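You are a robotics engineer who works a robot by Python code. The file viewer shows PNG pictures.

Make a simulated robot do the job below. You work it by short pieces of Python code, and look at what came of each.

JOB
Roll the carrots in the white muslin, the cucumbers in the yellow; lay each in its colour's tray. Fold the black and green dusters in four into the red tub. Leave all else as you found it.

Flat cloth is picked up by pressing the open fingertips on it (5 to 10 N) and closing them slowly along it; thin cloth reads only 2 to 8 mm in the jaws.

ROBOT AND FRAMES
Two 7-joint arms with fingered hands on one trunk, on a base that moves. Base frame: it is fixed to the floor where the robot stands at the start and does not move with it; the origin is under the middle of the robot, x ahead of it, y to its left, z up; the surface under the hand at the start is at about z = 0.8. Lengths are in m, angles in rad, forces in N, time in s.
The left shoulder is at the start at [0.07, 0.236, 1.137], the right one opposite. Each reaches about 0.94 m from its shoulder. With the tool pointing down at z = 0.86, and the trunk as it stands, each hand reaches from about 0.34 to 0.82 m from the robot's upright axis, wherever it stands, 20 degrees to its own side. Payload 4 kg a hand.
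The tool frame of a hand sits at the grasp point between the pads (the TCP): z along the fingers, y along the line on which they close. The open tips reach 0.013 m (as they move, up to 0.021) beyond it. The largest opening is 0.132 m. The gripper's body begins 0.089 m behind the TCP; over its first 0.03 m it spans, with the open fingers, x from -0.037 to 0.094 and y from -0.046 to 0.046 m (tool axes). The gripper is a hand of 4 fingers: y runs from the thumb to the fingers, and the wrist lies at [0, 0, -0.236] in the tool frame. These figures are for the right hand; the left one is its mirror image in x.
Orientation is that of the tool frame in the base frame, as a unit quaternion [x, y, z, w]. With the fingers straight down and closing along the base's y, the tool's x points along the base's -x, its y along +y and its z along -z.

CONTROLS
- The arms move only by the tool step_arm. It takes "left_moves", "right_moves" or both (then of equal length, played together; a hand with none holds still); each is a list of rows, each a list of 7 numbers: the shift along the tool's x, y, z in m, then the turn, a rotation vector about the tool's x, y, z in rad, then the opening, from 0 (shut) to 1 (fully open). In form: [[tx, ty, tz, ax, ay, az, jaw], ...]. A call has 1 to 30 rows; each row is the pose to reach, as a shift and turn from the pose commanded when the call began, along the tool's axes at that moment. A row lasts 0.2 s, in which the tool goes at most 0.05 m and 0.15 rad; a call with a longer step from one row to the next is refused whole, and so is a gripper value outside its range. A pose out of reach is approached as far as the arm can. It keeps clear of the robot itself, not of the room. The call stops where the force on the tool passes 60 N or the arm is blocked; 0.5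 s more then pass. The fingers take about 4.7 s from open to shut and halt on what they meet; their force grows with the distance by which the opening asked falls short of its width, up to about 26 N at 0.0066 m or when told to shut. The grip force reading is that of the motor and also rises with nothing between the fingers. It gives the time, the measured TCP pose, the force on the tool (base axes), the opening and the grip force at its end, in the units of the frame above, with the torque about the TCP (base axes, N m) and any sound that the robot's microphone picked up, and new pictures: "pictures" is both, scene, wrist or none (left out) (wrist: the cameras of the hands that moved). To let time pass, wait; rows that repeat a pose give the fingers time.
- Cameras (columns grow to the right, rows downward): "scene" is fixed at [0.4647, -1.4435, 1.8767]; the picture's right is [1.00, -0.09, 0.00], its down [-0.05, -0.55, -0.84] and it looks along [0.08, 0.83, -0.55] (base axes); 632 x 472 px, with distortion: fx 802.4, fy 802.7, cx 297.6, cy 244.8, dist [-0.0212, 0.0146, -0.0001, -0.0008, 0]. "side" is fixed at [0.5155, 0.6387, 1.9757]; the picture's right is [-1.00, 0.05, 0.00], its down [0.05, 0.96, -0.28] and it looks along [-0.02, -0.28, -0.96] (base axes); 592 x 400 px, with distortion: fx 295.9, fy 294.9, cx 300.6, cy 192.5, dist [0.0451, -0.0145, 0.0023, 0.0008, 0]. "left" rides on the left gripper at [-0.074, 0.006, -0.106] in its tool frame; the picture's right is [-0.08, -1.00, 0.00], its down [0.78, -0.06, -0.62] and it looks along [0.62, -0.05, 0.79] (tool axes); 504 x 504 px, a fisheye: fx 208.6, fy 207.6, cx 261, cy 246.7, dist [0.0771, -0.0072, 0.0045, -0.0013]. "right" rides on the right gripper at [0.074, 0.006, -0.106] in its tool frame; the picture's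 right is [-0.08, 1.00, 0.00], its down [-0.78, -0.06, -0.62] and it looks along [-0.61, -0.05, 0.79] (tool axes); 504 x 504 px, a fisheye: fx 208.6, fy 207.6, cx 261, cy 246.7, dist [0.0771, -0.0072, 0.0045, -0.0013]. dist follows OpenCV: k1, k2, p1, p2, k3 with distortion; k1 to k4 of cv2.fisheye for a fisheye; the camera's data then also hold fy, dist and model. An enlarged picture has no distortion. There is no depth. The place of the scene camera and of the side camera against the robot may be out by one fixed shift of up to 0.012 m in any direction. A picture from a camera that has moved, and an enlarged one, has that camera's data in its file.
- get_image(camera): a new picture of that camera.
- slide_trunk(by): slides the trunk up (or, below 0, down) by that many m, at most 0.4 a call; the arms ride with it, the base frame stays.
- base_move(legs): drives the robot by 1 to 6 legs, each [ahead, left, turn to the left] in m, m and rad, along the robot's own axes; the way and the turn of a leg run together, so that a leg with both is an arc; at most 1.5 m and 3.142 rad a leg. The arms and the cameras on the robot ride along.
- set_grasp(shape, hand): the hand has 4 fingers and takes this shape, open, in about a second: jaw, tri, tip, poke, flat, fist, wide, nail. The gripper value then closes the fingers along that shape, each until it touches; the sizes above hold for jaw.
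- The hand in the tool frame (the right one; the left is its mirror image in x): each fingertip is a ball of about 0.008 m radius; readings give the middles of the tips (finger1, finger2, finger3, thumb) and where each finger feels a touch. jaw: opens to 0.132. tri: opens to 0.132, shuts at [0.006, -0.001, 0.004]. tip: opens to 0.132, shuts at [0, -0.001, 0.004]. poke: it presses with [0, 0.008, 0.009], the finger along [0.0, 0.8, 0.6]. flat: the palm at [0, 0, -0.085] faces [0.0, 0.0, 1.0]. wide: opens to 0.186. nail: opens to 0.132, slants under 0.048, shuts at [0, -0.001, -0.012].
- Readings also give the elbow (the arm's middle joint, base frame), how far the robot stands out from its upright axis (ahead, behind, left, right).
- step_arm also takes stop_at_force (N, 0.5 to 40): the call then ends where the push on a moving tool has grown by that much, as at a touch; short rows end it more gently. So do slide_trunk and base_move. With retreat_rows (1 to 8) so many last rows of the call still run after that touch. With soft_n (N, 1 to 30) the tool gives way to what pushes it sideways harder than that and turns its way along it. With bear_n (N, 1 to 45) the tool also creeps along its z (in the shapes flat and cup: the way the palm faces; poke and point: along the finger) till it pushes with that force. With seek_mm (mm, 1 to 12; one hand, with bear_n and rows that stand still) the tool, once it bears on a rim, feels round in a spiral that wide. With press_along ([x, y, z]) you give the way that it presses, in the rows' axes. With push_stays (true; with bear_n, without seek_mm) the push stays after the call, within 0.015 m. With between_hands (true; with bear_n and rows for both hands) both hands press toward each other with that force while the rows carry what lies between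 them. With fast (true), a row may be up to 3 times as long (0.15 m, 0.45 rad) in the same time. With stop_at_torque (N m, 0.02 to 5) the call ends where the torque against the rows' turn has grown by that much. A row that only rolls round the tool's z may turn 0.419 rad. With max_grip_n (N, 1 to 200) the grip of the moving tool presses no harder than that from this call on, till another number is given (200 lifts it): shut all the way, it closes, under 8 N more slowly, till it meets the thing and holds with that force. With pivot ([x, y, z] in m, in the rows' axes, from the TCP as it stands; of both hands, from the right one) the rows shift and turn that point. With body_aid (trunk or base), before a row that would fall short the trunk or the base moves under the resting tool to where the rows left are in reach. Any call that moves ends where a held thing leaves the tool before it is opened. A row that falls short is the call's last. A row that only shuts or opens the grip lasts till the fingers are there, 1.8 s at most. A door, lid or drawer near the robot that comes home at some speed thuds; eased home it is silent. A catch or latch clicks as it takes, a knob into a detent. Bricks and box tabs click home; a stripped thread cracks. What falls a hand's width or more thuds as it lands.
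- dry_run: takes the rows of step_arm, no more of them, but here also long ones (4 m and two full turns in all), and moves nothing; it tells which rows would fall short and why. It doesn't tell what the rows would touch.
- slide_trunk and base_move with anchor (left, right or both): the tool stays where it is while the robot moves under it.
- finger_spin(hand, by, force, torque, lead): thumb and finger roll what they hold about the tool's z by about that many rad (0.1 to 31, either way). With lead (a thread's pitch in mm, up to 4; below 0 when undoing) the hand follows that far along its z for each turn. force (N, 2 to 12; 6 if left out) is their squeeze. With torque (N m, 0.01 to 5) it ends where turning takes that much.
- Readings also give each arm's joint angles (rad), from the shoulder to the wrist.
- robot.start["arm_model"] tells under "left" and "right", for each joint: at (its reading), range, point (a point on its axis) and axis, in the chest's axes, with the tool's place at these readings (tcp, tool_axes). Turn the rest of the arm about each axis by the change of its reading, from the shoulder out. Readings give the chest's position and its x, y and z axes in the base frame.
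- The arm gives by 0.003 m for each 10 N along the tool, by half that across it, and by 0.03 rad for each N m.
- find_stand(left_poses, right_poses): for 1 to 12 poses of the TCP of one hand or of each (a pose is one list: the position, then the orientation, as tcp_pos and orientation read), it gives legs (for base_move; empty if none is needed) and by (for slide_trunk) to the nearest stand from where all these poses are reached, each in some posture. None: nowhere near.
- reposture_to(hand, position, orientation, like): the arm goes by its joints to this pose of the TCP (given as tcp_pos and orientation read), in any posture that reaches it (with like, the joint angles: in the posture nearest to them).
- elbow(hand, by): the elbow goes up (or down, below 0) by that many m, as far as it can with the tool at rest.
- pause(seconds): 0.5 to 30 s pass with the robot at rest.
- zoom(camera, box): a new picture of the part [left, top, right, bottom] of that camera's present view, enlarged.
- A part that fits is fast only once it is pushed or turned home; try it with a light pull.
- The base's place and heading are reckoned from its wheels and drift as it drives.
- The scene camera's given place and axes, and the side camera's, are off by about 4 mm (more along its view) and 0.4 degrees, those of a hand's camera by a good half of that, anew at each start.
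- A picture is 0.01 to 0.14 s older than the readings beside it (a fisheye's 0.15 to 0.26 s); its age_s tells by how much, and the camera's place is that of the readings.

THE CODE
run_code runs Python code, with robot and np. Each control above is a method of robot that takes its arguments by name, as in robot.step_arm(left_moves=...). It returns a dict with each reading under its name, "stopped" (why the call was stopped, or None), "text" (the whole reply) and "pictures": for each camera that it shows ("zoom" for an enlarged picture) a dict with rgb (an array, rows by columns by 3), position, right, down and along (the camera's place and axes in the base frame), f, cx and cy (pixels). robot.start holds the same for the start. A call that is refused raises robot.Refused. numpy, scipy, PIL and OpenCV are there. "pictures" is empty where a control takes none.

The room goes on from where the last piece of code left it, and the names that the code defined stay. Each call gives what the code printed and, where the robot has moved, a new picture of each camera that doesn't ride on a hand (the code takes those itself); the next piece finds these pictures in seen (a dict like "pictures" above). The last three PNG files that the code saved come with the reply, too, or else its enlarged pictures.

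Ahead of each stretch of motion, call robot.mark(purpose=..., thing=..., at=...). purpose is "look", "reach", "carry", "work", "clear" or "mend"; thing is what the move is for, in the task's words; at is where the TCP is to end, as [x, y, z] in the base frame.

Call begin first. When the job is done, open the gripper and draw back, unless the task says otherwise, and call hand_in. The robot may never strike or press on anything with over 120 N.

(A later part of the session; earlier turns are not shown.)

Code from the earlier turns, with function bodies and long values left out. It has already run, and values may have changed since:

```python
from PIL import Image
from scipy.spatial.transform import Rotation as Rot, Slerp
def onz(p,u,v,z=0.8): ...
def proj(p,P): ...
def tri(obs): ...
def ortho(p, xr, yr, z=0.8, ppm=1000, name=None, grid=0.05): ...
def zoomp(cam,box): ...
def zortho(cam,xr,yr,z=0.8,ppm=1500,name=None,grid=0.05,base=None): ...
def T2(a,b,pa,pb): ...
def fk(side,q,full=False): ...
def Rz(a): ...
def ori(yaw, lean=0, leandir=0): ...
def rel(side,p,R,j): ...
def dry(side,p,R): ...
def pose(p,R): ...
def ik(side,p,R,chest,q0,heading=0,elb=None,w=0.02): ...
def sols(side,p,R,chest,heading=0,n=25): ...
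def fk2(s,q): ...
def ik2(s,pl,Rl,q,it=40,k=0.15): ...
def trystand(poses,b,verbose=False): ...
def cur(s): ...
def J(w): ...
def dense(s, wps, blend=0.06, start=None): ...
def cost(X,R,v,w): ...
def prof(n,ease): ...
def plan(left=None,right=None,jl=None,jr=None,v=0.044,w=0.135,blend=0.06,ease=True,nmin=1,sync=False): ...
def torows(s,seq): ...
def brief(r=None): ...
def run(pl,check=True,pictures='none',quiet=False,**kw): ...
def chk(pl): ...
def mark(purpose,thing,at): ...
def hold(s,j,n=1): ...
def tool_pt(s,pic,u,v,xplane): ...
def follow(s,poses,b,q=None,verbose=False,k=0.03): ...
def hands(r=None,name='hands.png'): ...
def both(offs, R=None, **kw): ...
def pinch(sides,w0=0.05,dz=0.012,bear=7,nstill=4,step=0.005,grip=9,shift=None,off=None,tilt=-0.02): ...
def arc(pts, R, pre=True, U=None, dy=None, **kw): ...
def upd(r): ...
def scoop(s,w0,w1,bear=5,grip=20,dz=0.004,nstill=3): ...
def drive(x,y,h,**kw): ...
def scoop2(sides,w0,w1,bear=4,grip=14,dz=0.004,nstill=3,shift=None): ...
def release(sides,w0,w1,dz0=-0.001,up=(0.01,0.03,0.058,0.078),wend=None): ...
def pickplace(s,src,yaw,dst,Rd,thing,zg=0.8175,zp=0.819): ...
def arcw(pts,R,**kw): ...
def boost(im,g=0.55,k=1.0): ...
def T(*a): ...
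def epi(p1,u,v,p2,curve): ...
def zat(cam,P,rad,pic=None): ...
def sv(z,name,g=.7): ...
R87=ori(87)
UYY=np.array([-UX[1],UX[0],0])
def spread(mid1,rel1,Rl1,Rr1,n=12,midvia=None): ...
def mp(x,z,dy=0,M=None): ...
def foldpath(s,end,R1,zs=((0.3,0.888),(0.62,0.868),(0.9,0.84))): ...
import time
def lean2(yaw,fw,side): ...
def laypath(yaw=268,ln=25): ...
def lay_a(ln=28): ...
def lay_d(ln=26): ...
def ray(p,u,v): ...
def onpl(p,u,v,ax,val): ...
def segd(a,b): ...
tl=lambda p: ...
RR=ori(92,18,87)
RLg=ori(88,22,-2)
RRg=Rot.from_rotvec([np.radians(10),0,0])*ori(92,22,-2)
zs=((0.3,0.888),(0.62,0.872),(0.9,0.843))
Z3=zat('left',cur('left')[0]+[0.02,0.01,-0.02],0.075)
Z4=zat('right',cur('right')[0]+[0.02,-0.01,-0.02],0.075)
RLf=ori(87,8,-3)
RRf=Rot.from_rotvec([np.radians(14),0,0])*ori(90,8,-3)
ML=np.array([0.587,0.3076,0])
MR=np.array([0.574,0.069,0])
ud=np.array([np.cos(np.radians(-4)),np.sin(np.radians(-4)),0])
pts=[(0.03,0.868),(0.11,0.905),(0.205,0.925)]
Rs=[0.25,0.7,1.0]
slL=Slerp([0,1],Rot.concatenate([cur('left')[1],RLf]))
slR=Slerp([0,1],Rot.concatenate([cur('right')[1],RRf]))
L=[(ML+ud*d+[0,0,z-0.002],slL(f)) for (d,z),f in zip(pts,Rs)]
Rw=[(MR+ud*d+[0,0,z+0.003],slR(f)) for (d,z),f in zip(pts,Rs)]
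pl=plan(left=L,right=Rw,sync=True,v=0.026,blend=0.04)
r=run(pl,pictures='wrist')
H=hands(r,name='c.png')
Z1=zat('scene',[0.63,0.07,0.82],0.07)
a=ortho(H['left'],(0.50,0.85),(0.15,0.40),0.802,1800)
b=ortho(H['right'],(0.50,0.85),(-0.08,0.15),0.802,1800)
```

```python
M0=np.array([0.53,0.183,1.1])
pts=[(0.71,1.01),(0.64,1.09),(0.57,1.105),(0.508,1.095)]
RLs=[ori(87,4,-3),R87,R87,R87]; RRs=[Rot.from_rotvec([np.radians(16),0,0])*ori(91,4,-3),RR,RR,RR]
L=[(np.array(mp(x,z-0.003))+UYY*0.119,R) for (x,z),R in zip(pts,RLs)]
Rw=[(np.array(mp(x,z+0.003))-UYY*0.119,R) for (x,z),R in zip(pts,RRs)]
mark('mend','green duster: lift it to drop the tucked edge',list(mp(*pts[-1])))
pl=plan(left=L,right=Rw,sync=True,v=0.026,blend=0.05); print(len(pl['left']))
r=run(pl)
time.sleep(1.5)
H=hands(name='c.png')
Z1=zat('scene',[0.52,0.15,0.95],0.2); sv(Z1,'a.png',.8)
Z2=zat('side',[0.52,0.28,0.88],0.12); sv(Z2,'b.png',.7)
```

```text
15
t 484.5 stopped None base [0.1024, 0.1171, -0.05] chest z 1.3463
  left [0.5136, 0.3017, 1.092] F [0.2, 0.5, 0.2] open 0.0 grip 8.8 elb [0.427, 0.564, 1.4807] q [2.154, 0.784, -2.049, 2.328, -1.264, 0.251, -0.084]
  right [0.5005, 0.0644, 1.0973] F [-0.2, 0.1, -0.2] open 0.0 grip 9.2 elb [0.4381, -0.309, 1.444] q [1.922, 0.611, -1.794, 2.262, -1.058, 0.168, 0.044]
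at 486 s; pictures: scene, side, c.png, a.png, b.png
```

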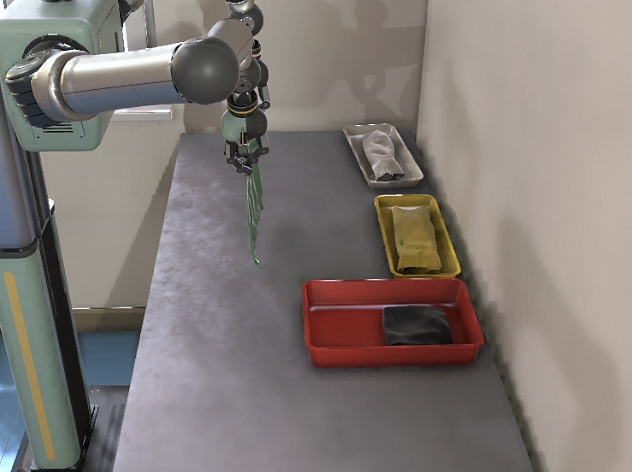

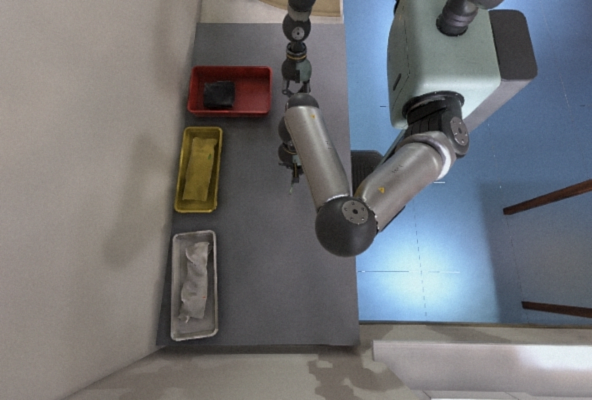

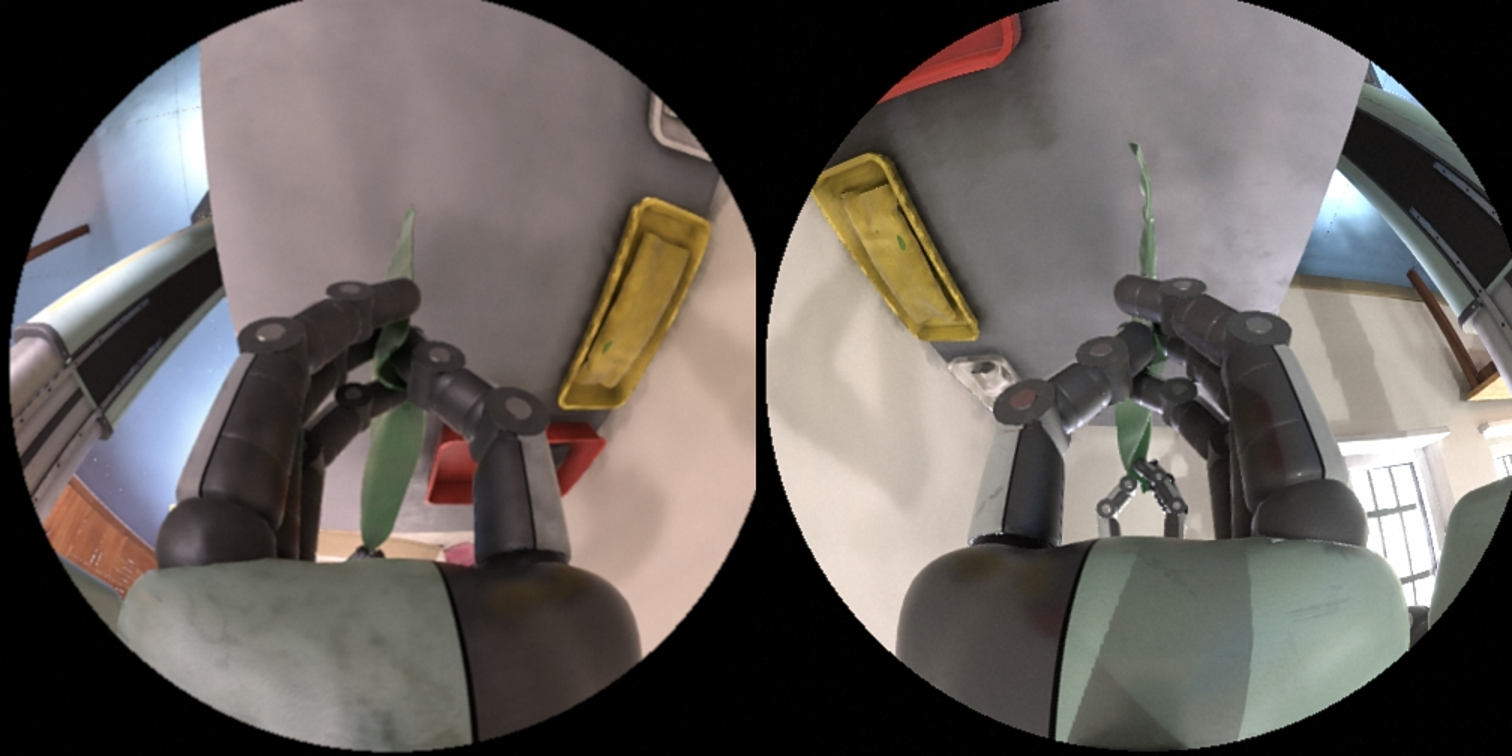

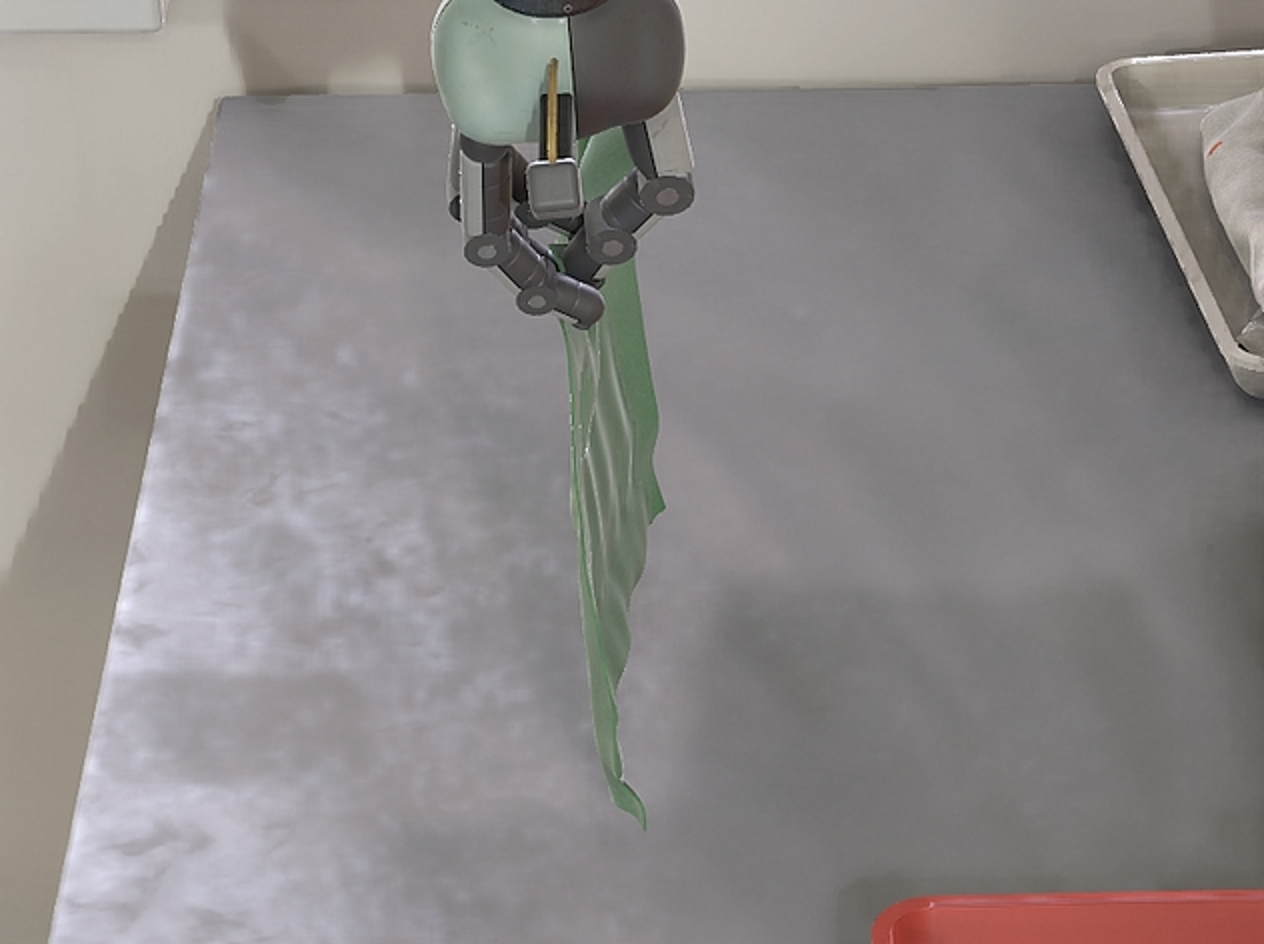

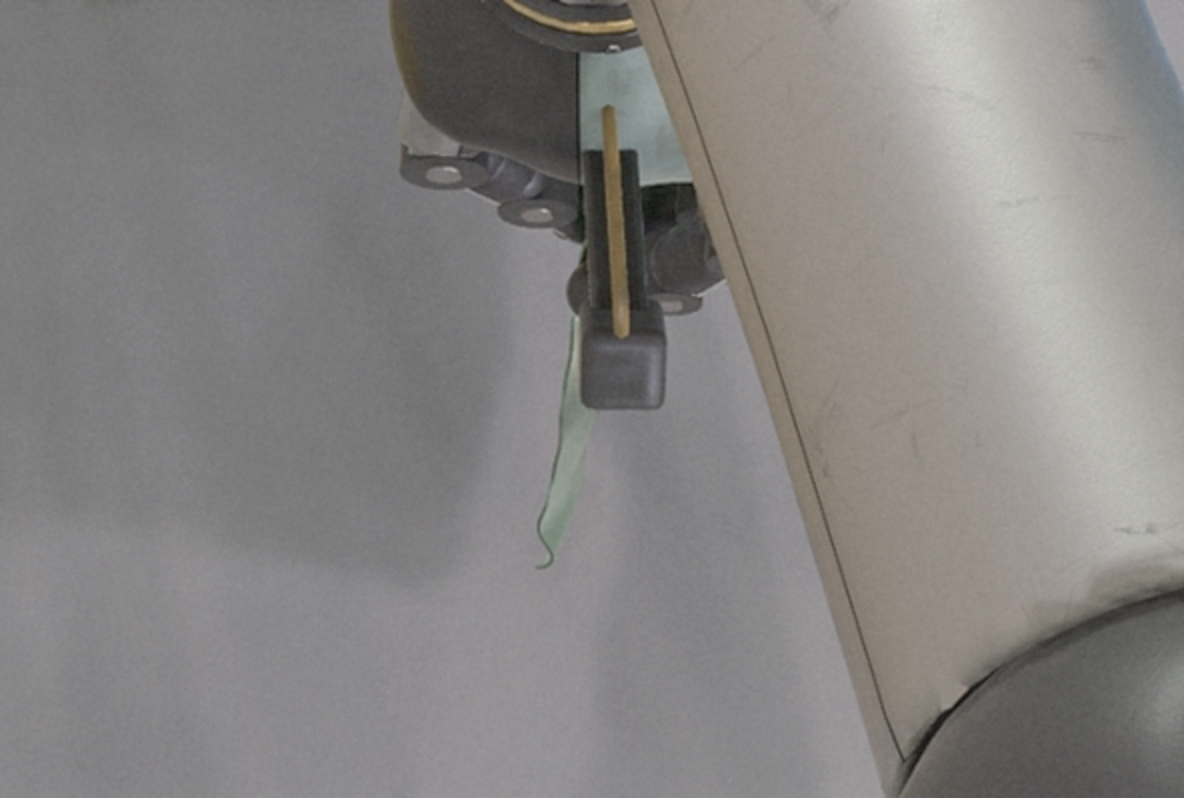

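```python
pts=[(0.53,1.074),(0.58,1.057),(0.635,1.028)]
L=[(np.array(mp(x,z-0.003))+UYY*0.119,R87) for (x,z) in pts]
Rw=[(np.array(mp(x,z+0.003))-UYY*0.119,RR) for (x,z) in pts]
mark('mend','green duster: lay out its lower half',list(mp(0.735,0.895)))
pl=plan(left=L,right=Rw,sync=True,v=0.017,blend=0.03); print(len(pl['left']))
r=run(pl)
Z1=zat('scene',[0.59,0.15,0.84],0.12); sv(Z1,'a.png',.8)
Z2=zat('side',[0.58,0.22,0.82],0.16); sv(Z2,'b.png',.7)
```

```text
10
t 488.2 stopped None base [0.1024, 0.1171, -0.05] chest z 1.3473
  left [0.6409, 0.2961, 1.025] F [-0.2, 0.7, 0.7] open 0.0 grip 9.0 elb [0.48, 0.5139, 1.44] q [1.939, 0.614, -2.128, 1.815, -1.171, 0.211, -0.41]
  right [0.628, 0.0592, 1.0308] F [-0.3, -0.4, 0.3] open 0.0 grip 9.1 elb [0.4699, -0.273, 1.4042] q [1.78, 0.489, -1.916, 1.777, -0.981, 0.209, -0.33]
at 489 s; pictures: scene, side, a.png, b.png
```

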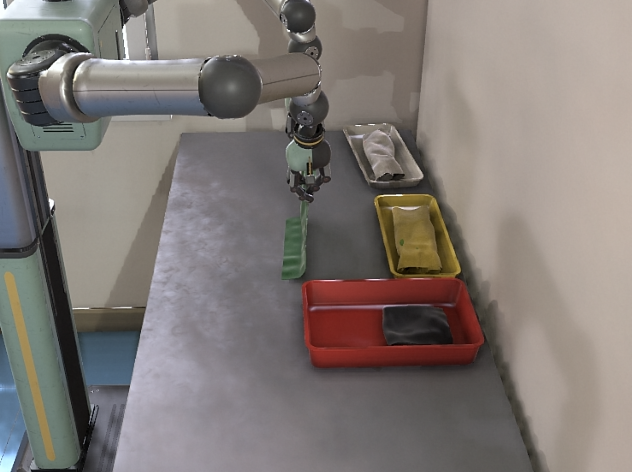

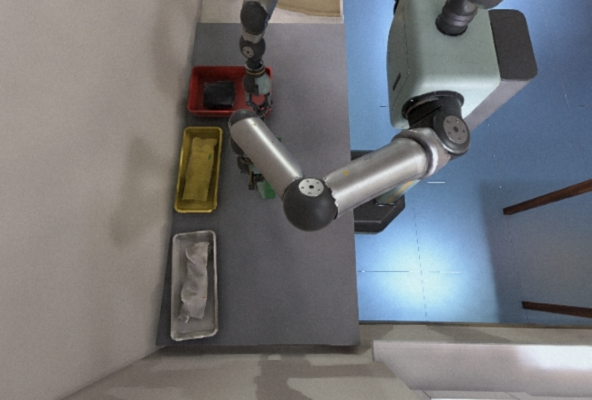

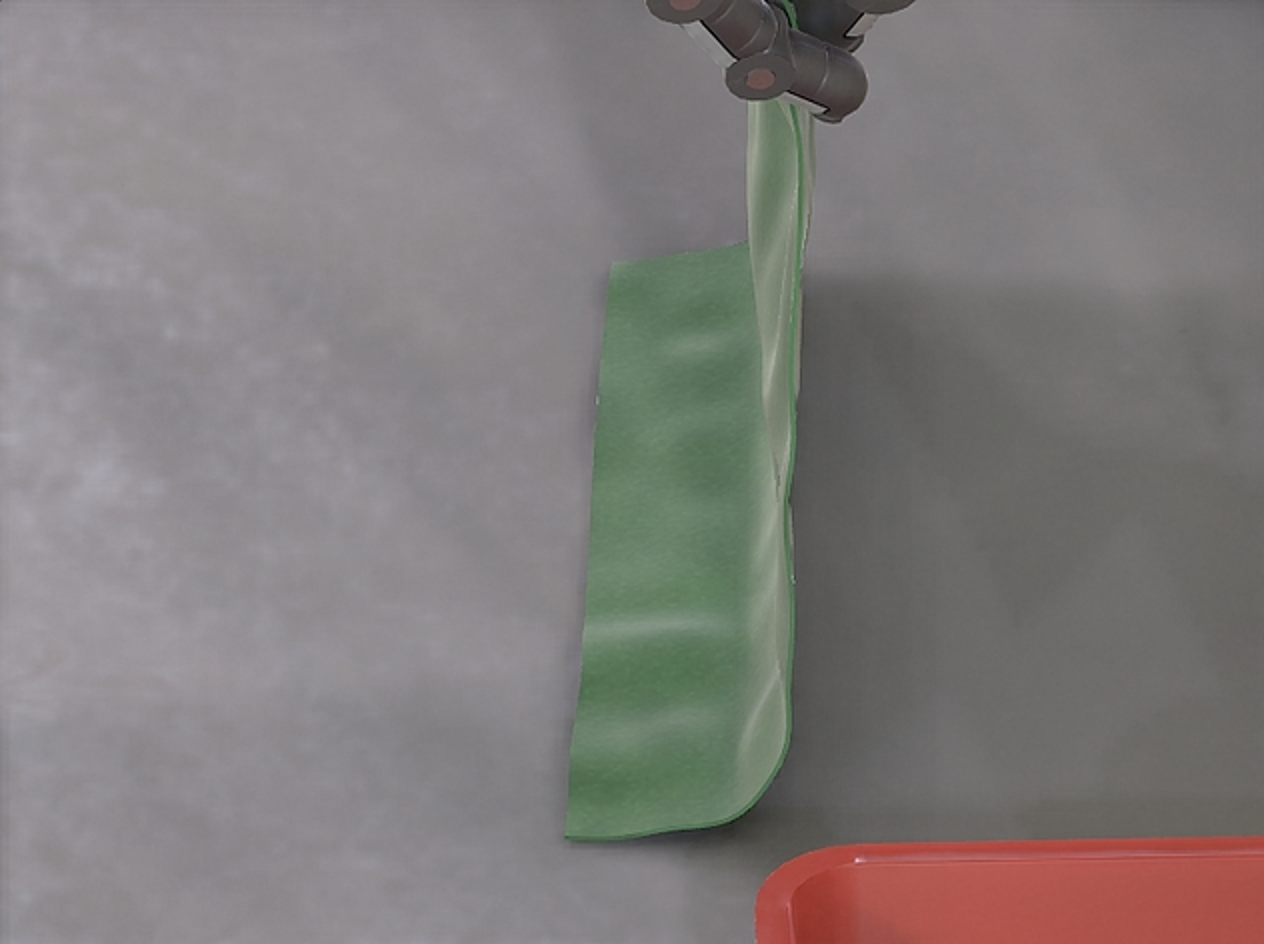

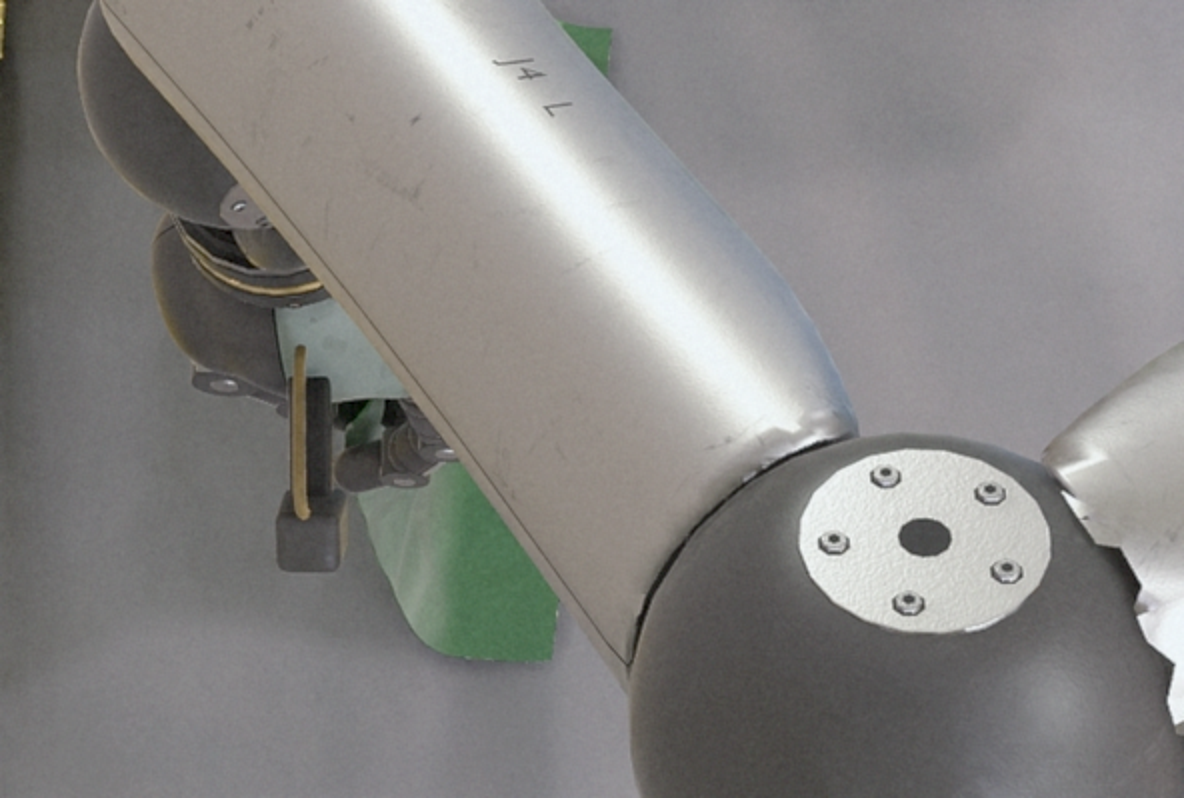

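```python
pts=[(0.695,0.968),(0.757,0.90)]
L=[(np.array(mp(x,z-0.003))+UYY*0.119,R87) for (x,z) in pts]
Rw=[(np.array(mp(x,z+0.003))-UYY*0.119,RR) for (x,z) in pts]
pl=plan(left=L,right=Rw,sync=True,v=0.026,blend=0.03); print(len(pl['left']))
r=run(pl,pictures='wrist')
H=hands(r,name='c.png')
Z1=zat('scene',[0.66,0.15,0.83],0.13); sv(Z1,'a.png',.8)
a=ortho(H['left'],(0.50,0.85),(0.15,0.40),0.802,1800); b=ortho(H['right'],(0.50,0.85),(-0.08,0.15),0.802,1800)
Image.fromarray(boost(np.hstack([a,b]),.8)).save('b.png')
```

```text
9
t 491.3 stopped None base [0.1024, 0.1171, -0.05] chest z 1.3465
  left [0.7639, 0.2896, 0.897] F [-0.4, 0.7, 0.5] open 0.0 grip 8.3 elb [0.5299, 0.4111, 1.34] q [1.606, 0.297, -2.213, 1.056, -1.019, 0.321, -0.735]
  right [0.751, 0.0531, 0.9031] F [-0.3, -0.1, 0.0] open 0.0 grip 9.1 elb [0.5051, -0.174, 1.3211] q [1.541, 0.182, -2.091, 1.021, -0.822, 0.426, -0.667]
at 491 s; pictures: scene, side, c.png, a.png, b.png
```

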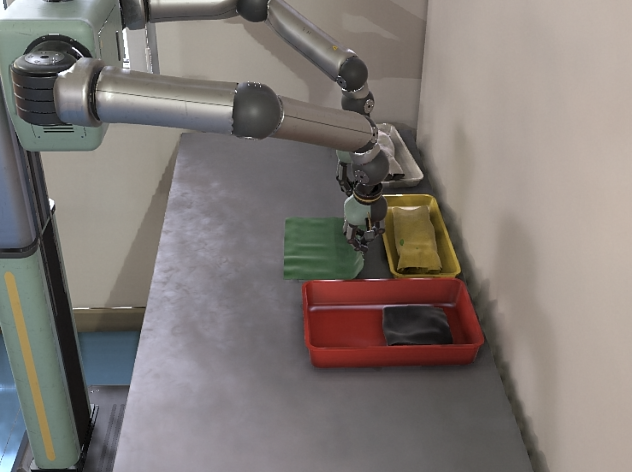

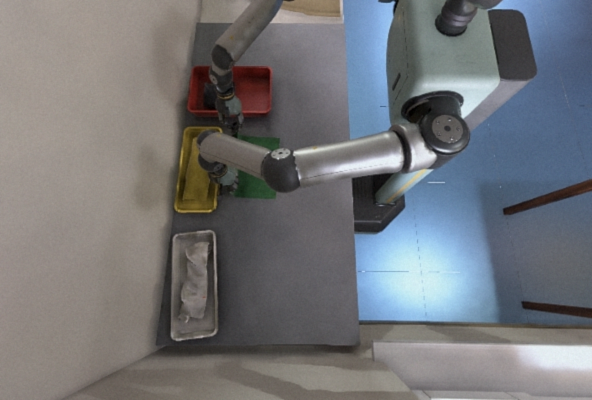

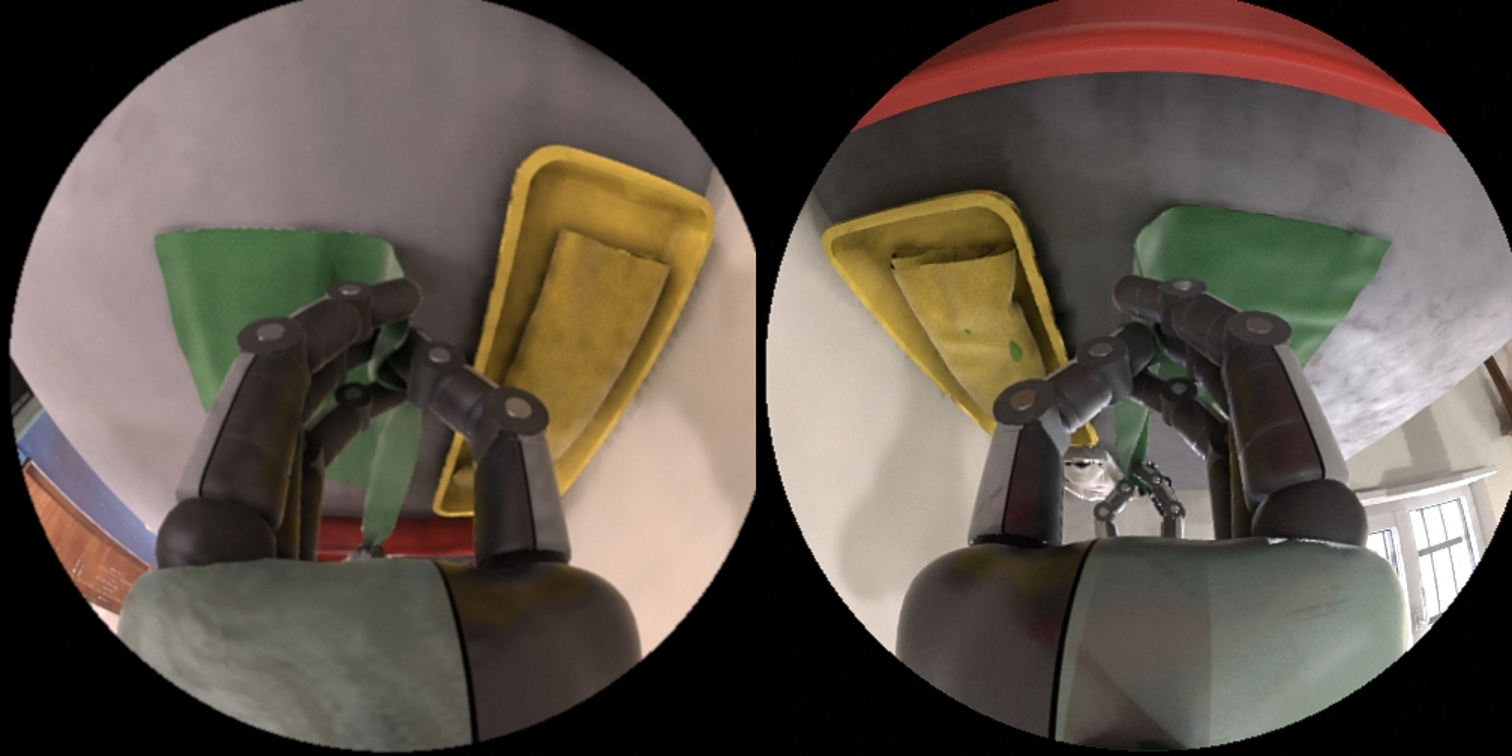

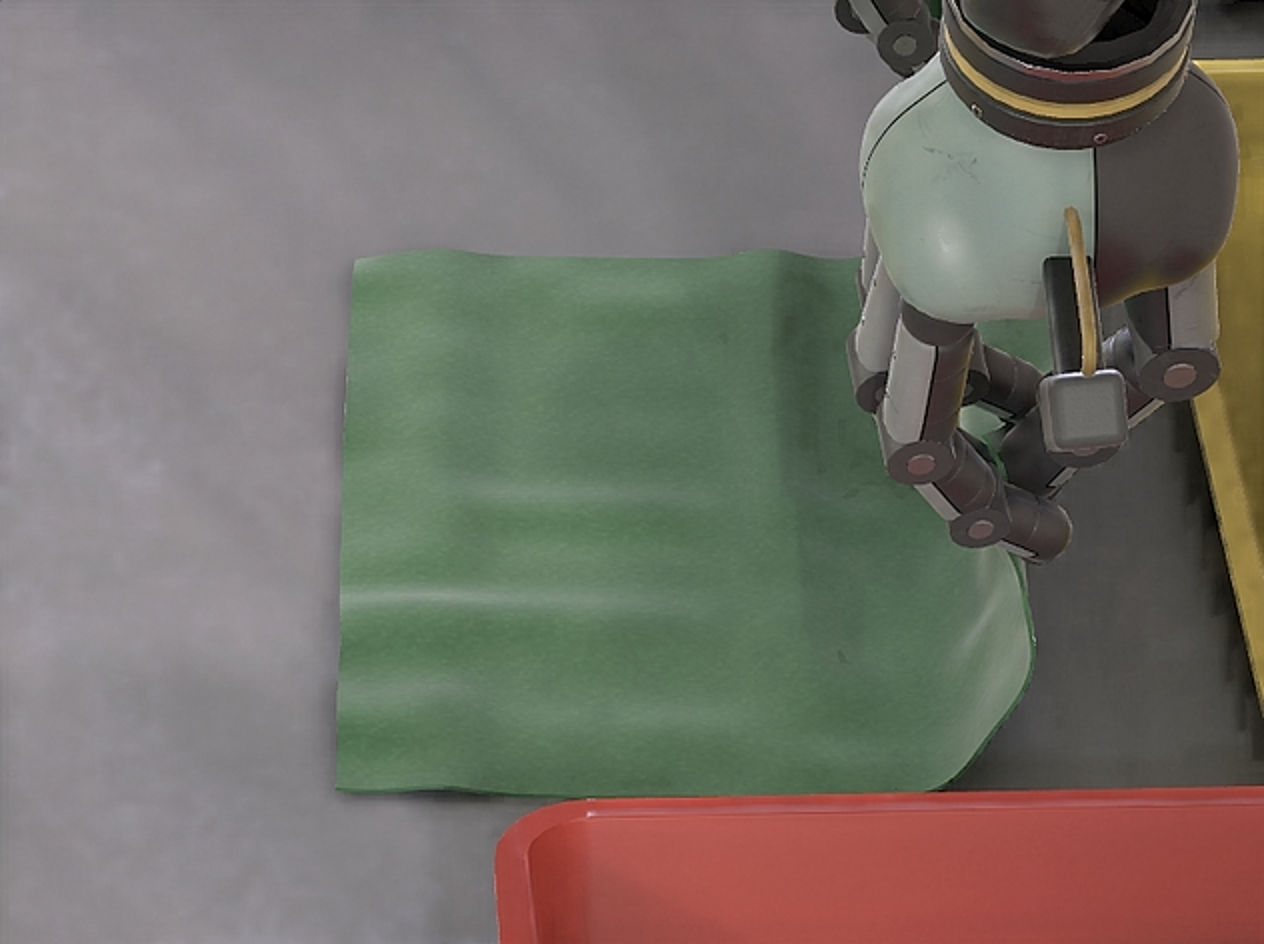

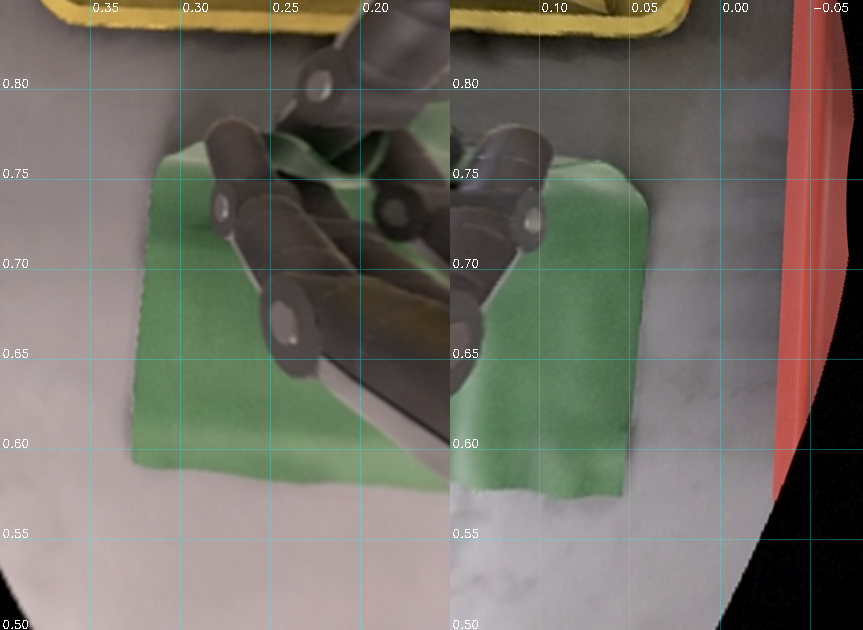

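```python
RLg=ori(86,22,-4); RRg=Rot.from_rotvec([np.radians(10),0,0])*ori(90,22,-4)
mark('mend','green duster: first fold',[0.608,0.186,0.827])
zs=((0.3,0.89),(0.62,0.872),(0.9,0.843))
pl=plan(left=foldpath('left',(0.620,0.306,0.827),RLg,zs),right=foldpath('right',(0.598,0.0665,0.828),RRg,zs),sync=True,v=0.022,blend=0.04); print(len(pl['left']))
r=run(pl,pictures='wrist')
H=hands(r,name='c.png')
Z1=zat('scene',[0.64,0.07,0.82],0.07); sv(Z1,'a.png',.8)
Z3=zat('left',cur('left')[0]+[0.02,0.01,-0.02],0.075); Z4=zat('right',cur('right')[0]+[0.02,-0.01,-0.02],0.075)
Image.fromarray(boost(np.hstack([Z3['rgb'],Z4['rgb']]),.7)).resize((1764,882),Image.BICUBIC).save('b.png')
a=ortho(H['left'],(0.53,0.77),(0.19,0.38),0.805,2500); b=ortho(H['right'],(0.53,0.77),(0.0,0.19),0.805,2500)
Image.fromarray(boost(np.hstack([a,b]),.7)).save('c.png')
```

```text
10
t 494.4 stopped None base [0.1024, 0.1171, -0.05] chest z 1.3471
  left [0.6192, 0.306, 0.8276] F [-0.3, 0.4, 0.4] open 0.0 grip 9.1 elb [0.4671, 0.5499, 1.29] q [1.424, 0.735, -2.161, 1.892, -0.716, -0.637, -0.599]
  right [0.5976, 0.0671, 0.8279] F [-0.3, -0.1, 0.0] open 0.0 grip 8.8 elb [0.4911, -0.2141, 1.282] q [1.429, 0.298, -2.164, 1.784, -0.737, -0.607, -0.241]
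at 494 s; pictures: scene, side, a.png, b.png, c.png
```

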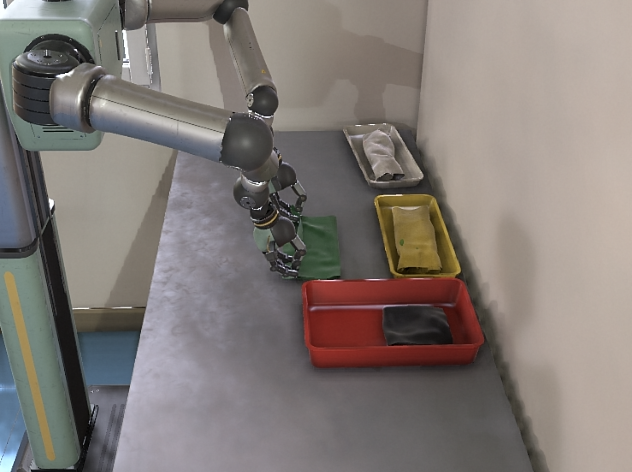

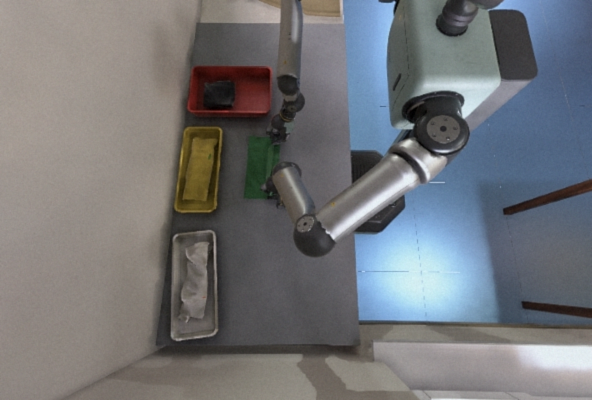

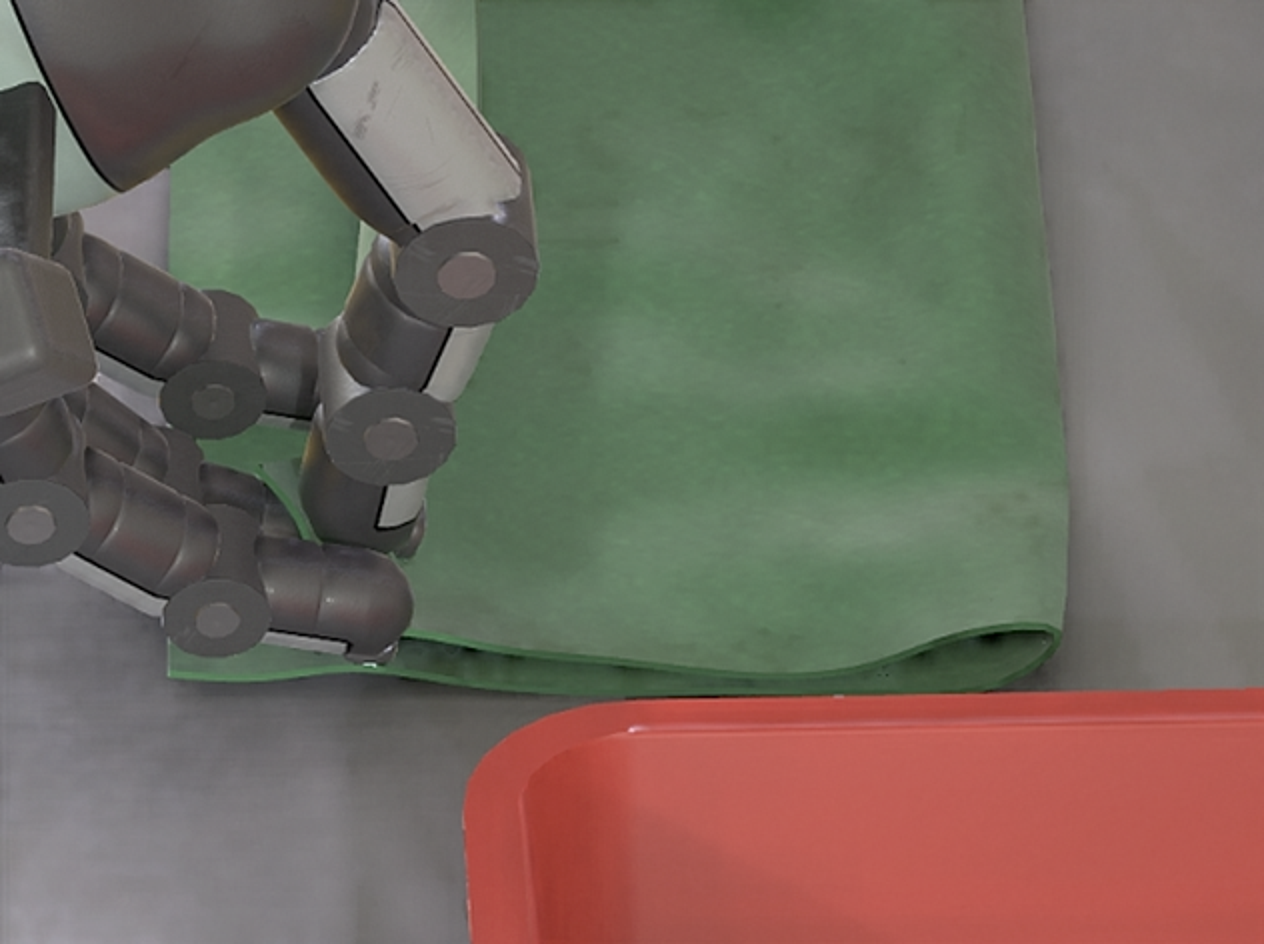

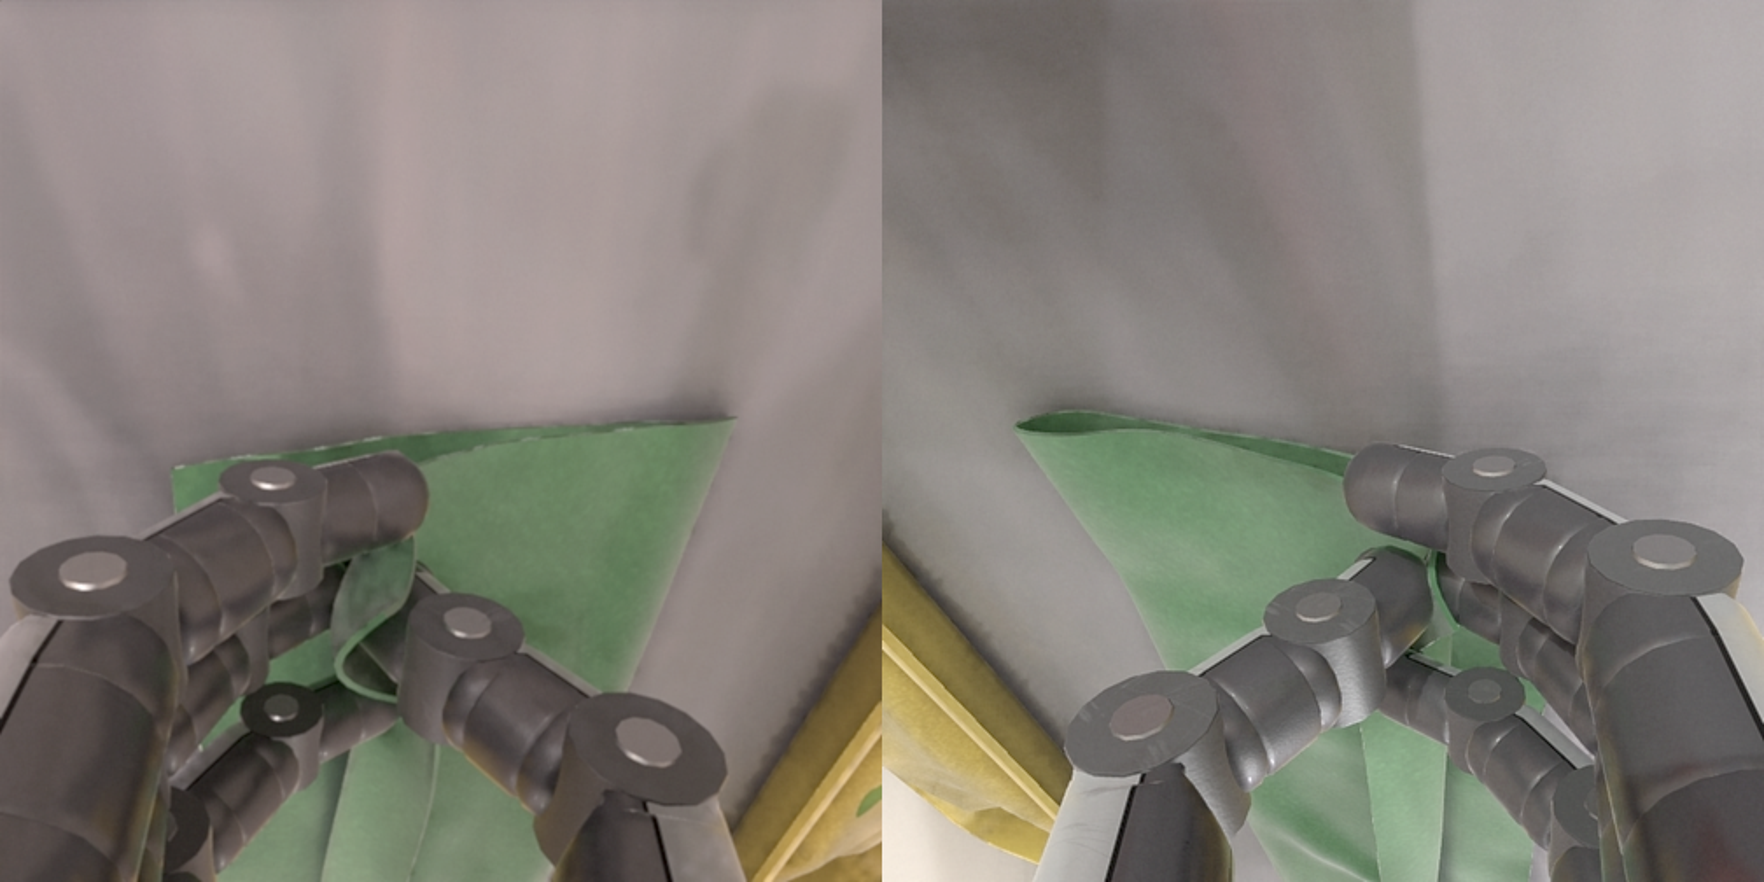

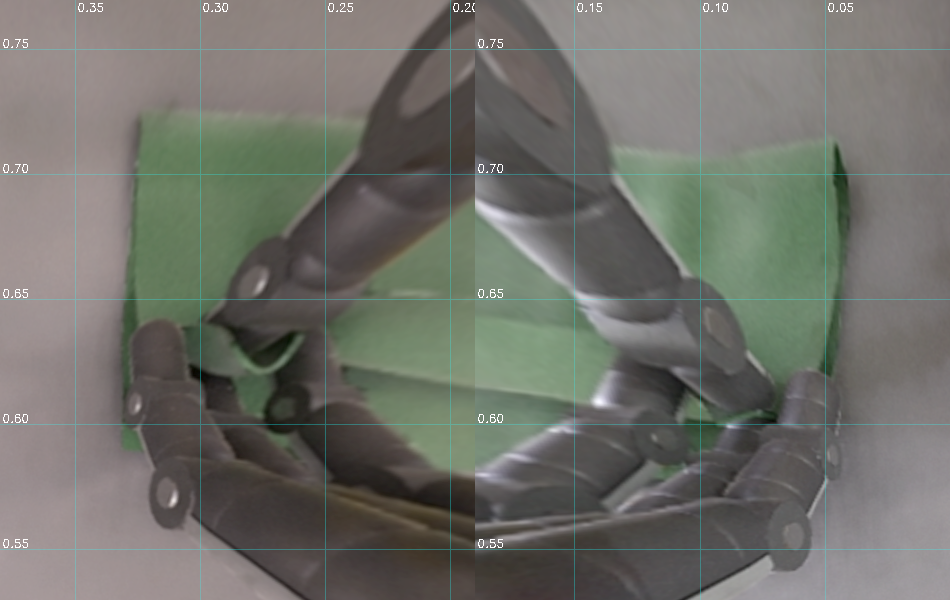

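```python
import itertools
def lay2(yaw,ln): return [((0.60,-0.152,0.98),ori(yaw,ln*0.6,177)),((0.635,-0.152,0.90),ori(yaw,ln,177)),((0.69,-0.152,0.86),ori(yaw,ln,177)),((0.74,-0.152,0.829),ori(yaw,ln,177))]
out=[]
for s,yaws in(('right',(0,-45,-93)),('right',(177,222,267)),('left',(0,-45,-93)),('left',(177,222,267))):
    res=[]
    for bx,by,h,cz_ in itertools.product((0.10,0.16,0.22),(0.117,-0.05,-0.2,-0.35),(-3,),(1.347,1.26)):
        b=(bx,by,cz_,h); sg=-1 if s=='right' else 1
        pre=[(np.array([bx+0.52,by+sg*0.05,0.95]),ori(87+(yaws[0]-87)*0.5)),(np.array([bx+0.52,by+sg*0.05,0.95]),ori(yaws[0])),(np.array([0.62,(by+sg*0.05-0.152)/2,0.98]),ori(yaws[1]))]
        res.append((round(float(follow(s,pre+lay2(yaws[2],20),b)[0]),3),b))
    res.sort(reverse=True); print(s,yaws,res[:5])
```

```text
right (0, -45, -93) [(0.193, (0.22, 0.117, 1.347, -3)), (0.167, (0.22, 0.117, 1.26, -3)), (0.124, (0.16, 0.117, 1.26, -3)), (0.015, (0.16, -0.05, 1.26, -3)), (-0.027, (0.22, -0.05, 1.347, -3))]
right (177, 222, 267) [(-0.069, (0.22, -0.2, 1.26, -3)), (-0.146, (0.22, -0.05, 1.26, -3)), (-0.151, (0.22, -0.2, 1.347, -3)), (-0.186, (0.16, -0.2, 1.26, -3)), (-0.192, (0.22, -0.35, 1.26, -3))]
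left (0, -45, -93) [(-0.083, (0.22, -0.05, 1.26, -3)), (-0.136, (0.22, -0.2, 1.26, -3)), (-0.164, (0.22, -0.05, 1.347, -3)), (-0.188, (0.22, -0.2, 1.347, -3)), (-0.2, (0.16, -0.05, 1.26, -3))]
left (177, 222, 267) [(0.183, (0.16, -0.35, 1.347, -3)), (0.179, (0.16, -0.35, 1.26, -3)), (0.119, (0.22, -0.35, 1.347, -3)), (0.064, (0.22, -0.35, 1.26, -3)), (-0.004, (0.16, -0.2, 1.26, -3))]
at 494 s; pictures: none, as the robot has not moved
```

```python
mark('clear','green duster',[0.57,0.186,0.885])
pl={}
for s,oy in(('left',0.003),('right',-0.005)):
    p,R=cur(s); rows=[]
    for w,dx,f,dz in[(0.005,-0.003,0.3,0),(0.011,-0.006,0.6,0),(0.0165,-0.009,0.9,0.0005),(0.022,-0.012,1,0.001),(0.0275,-0.015,1.2,0.003),(0.033,-0.019,1.5,0.008),(0.038,-0.026,1.8,0.022),(0.043,-0.034,2,0.042),(0.046,-0.038,2,0.058)]:
        rows.append((p+[dx,oy*f,dz],R,J(w)))
    pl[s]=rows
r=run(pl,pictures='wrist')
H=hands(r,name='c.png')
Z1=zat('scene',[0.64,0.16,0.81],0.11); sv(Z1,'a.png',.8)
a=ortho(H['left'],(0.53,0.77),(0.19,0.38),0.805,2500); b=ortho(H['right'],(0.53,0.77),(0.0,0.19),0.805,2500)
Image.fromarray(boost(np.hstack([a,b]),.7)).save('b.png')
Z2=zat('side',[0.65,0.18,0.81],0.17); sv(Z2,'c.png',.7)
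```

```text
t 496.8 stopped None base [0.1024, 0.1171, -0.05] chest z 1.3485
  left [0.5821, 0.312, 0.8848] F [-0.4, 0.7, 0.7] open 0.0423 grip 0.0 elb [0.4509, 0.576, 1.3189] q [1.517, 0.831, -2.131, 2.122, -0.885, -0.688, -0.457]
  right [0.5598, 0.0563, 0.885] F [-0.1, -0.4, -0.1] open 0.0426 grip 0.1 elb [0.49, -0.2329, 1.316] q [1.522, 0.358, -2.117, 2.018, -0.901, -0.654, -0.061]
at 497 s; pictures: scene, side, a.png, b.png, c.png
```

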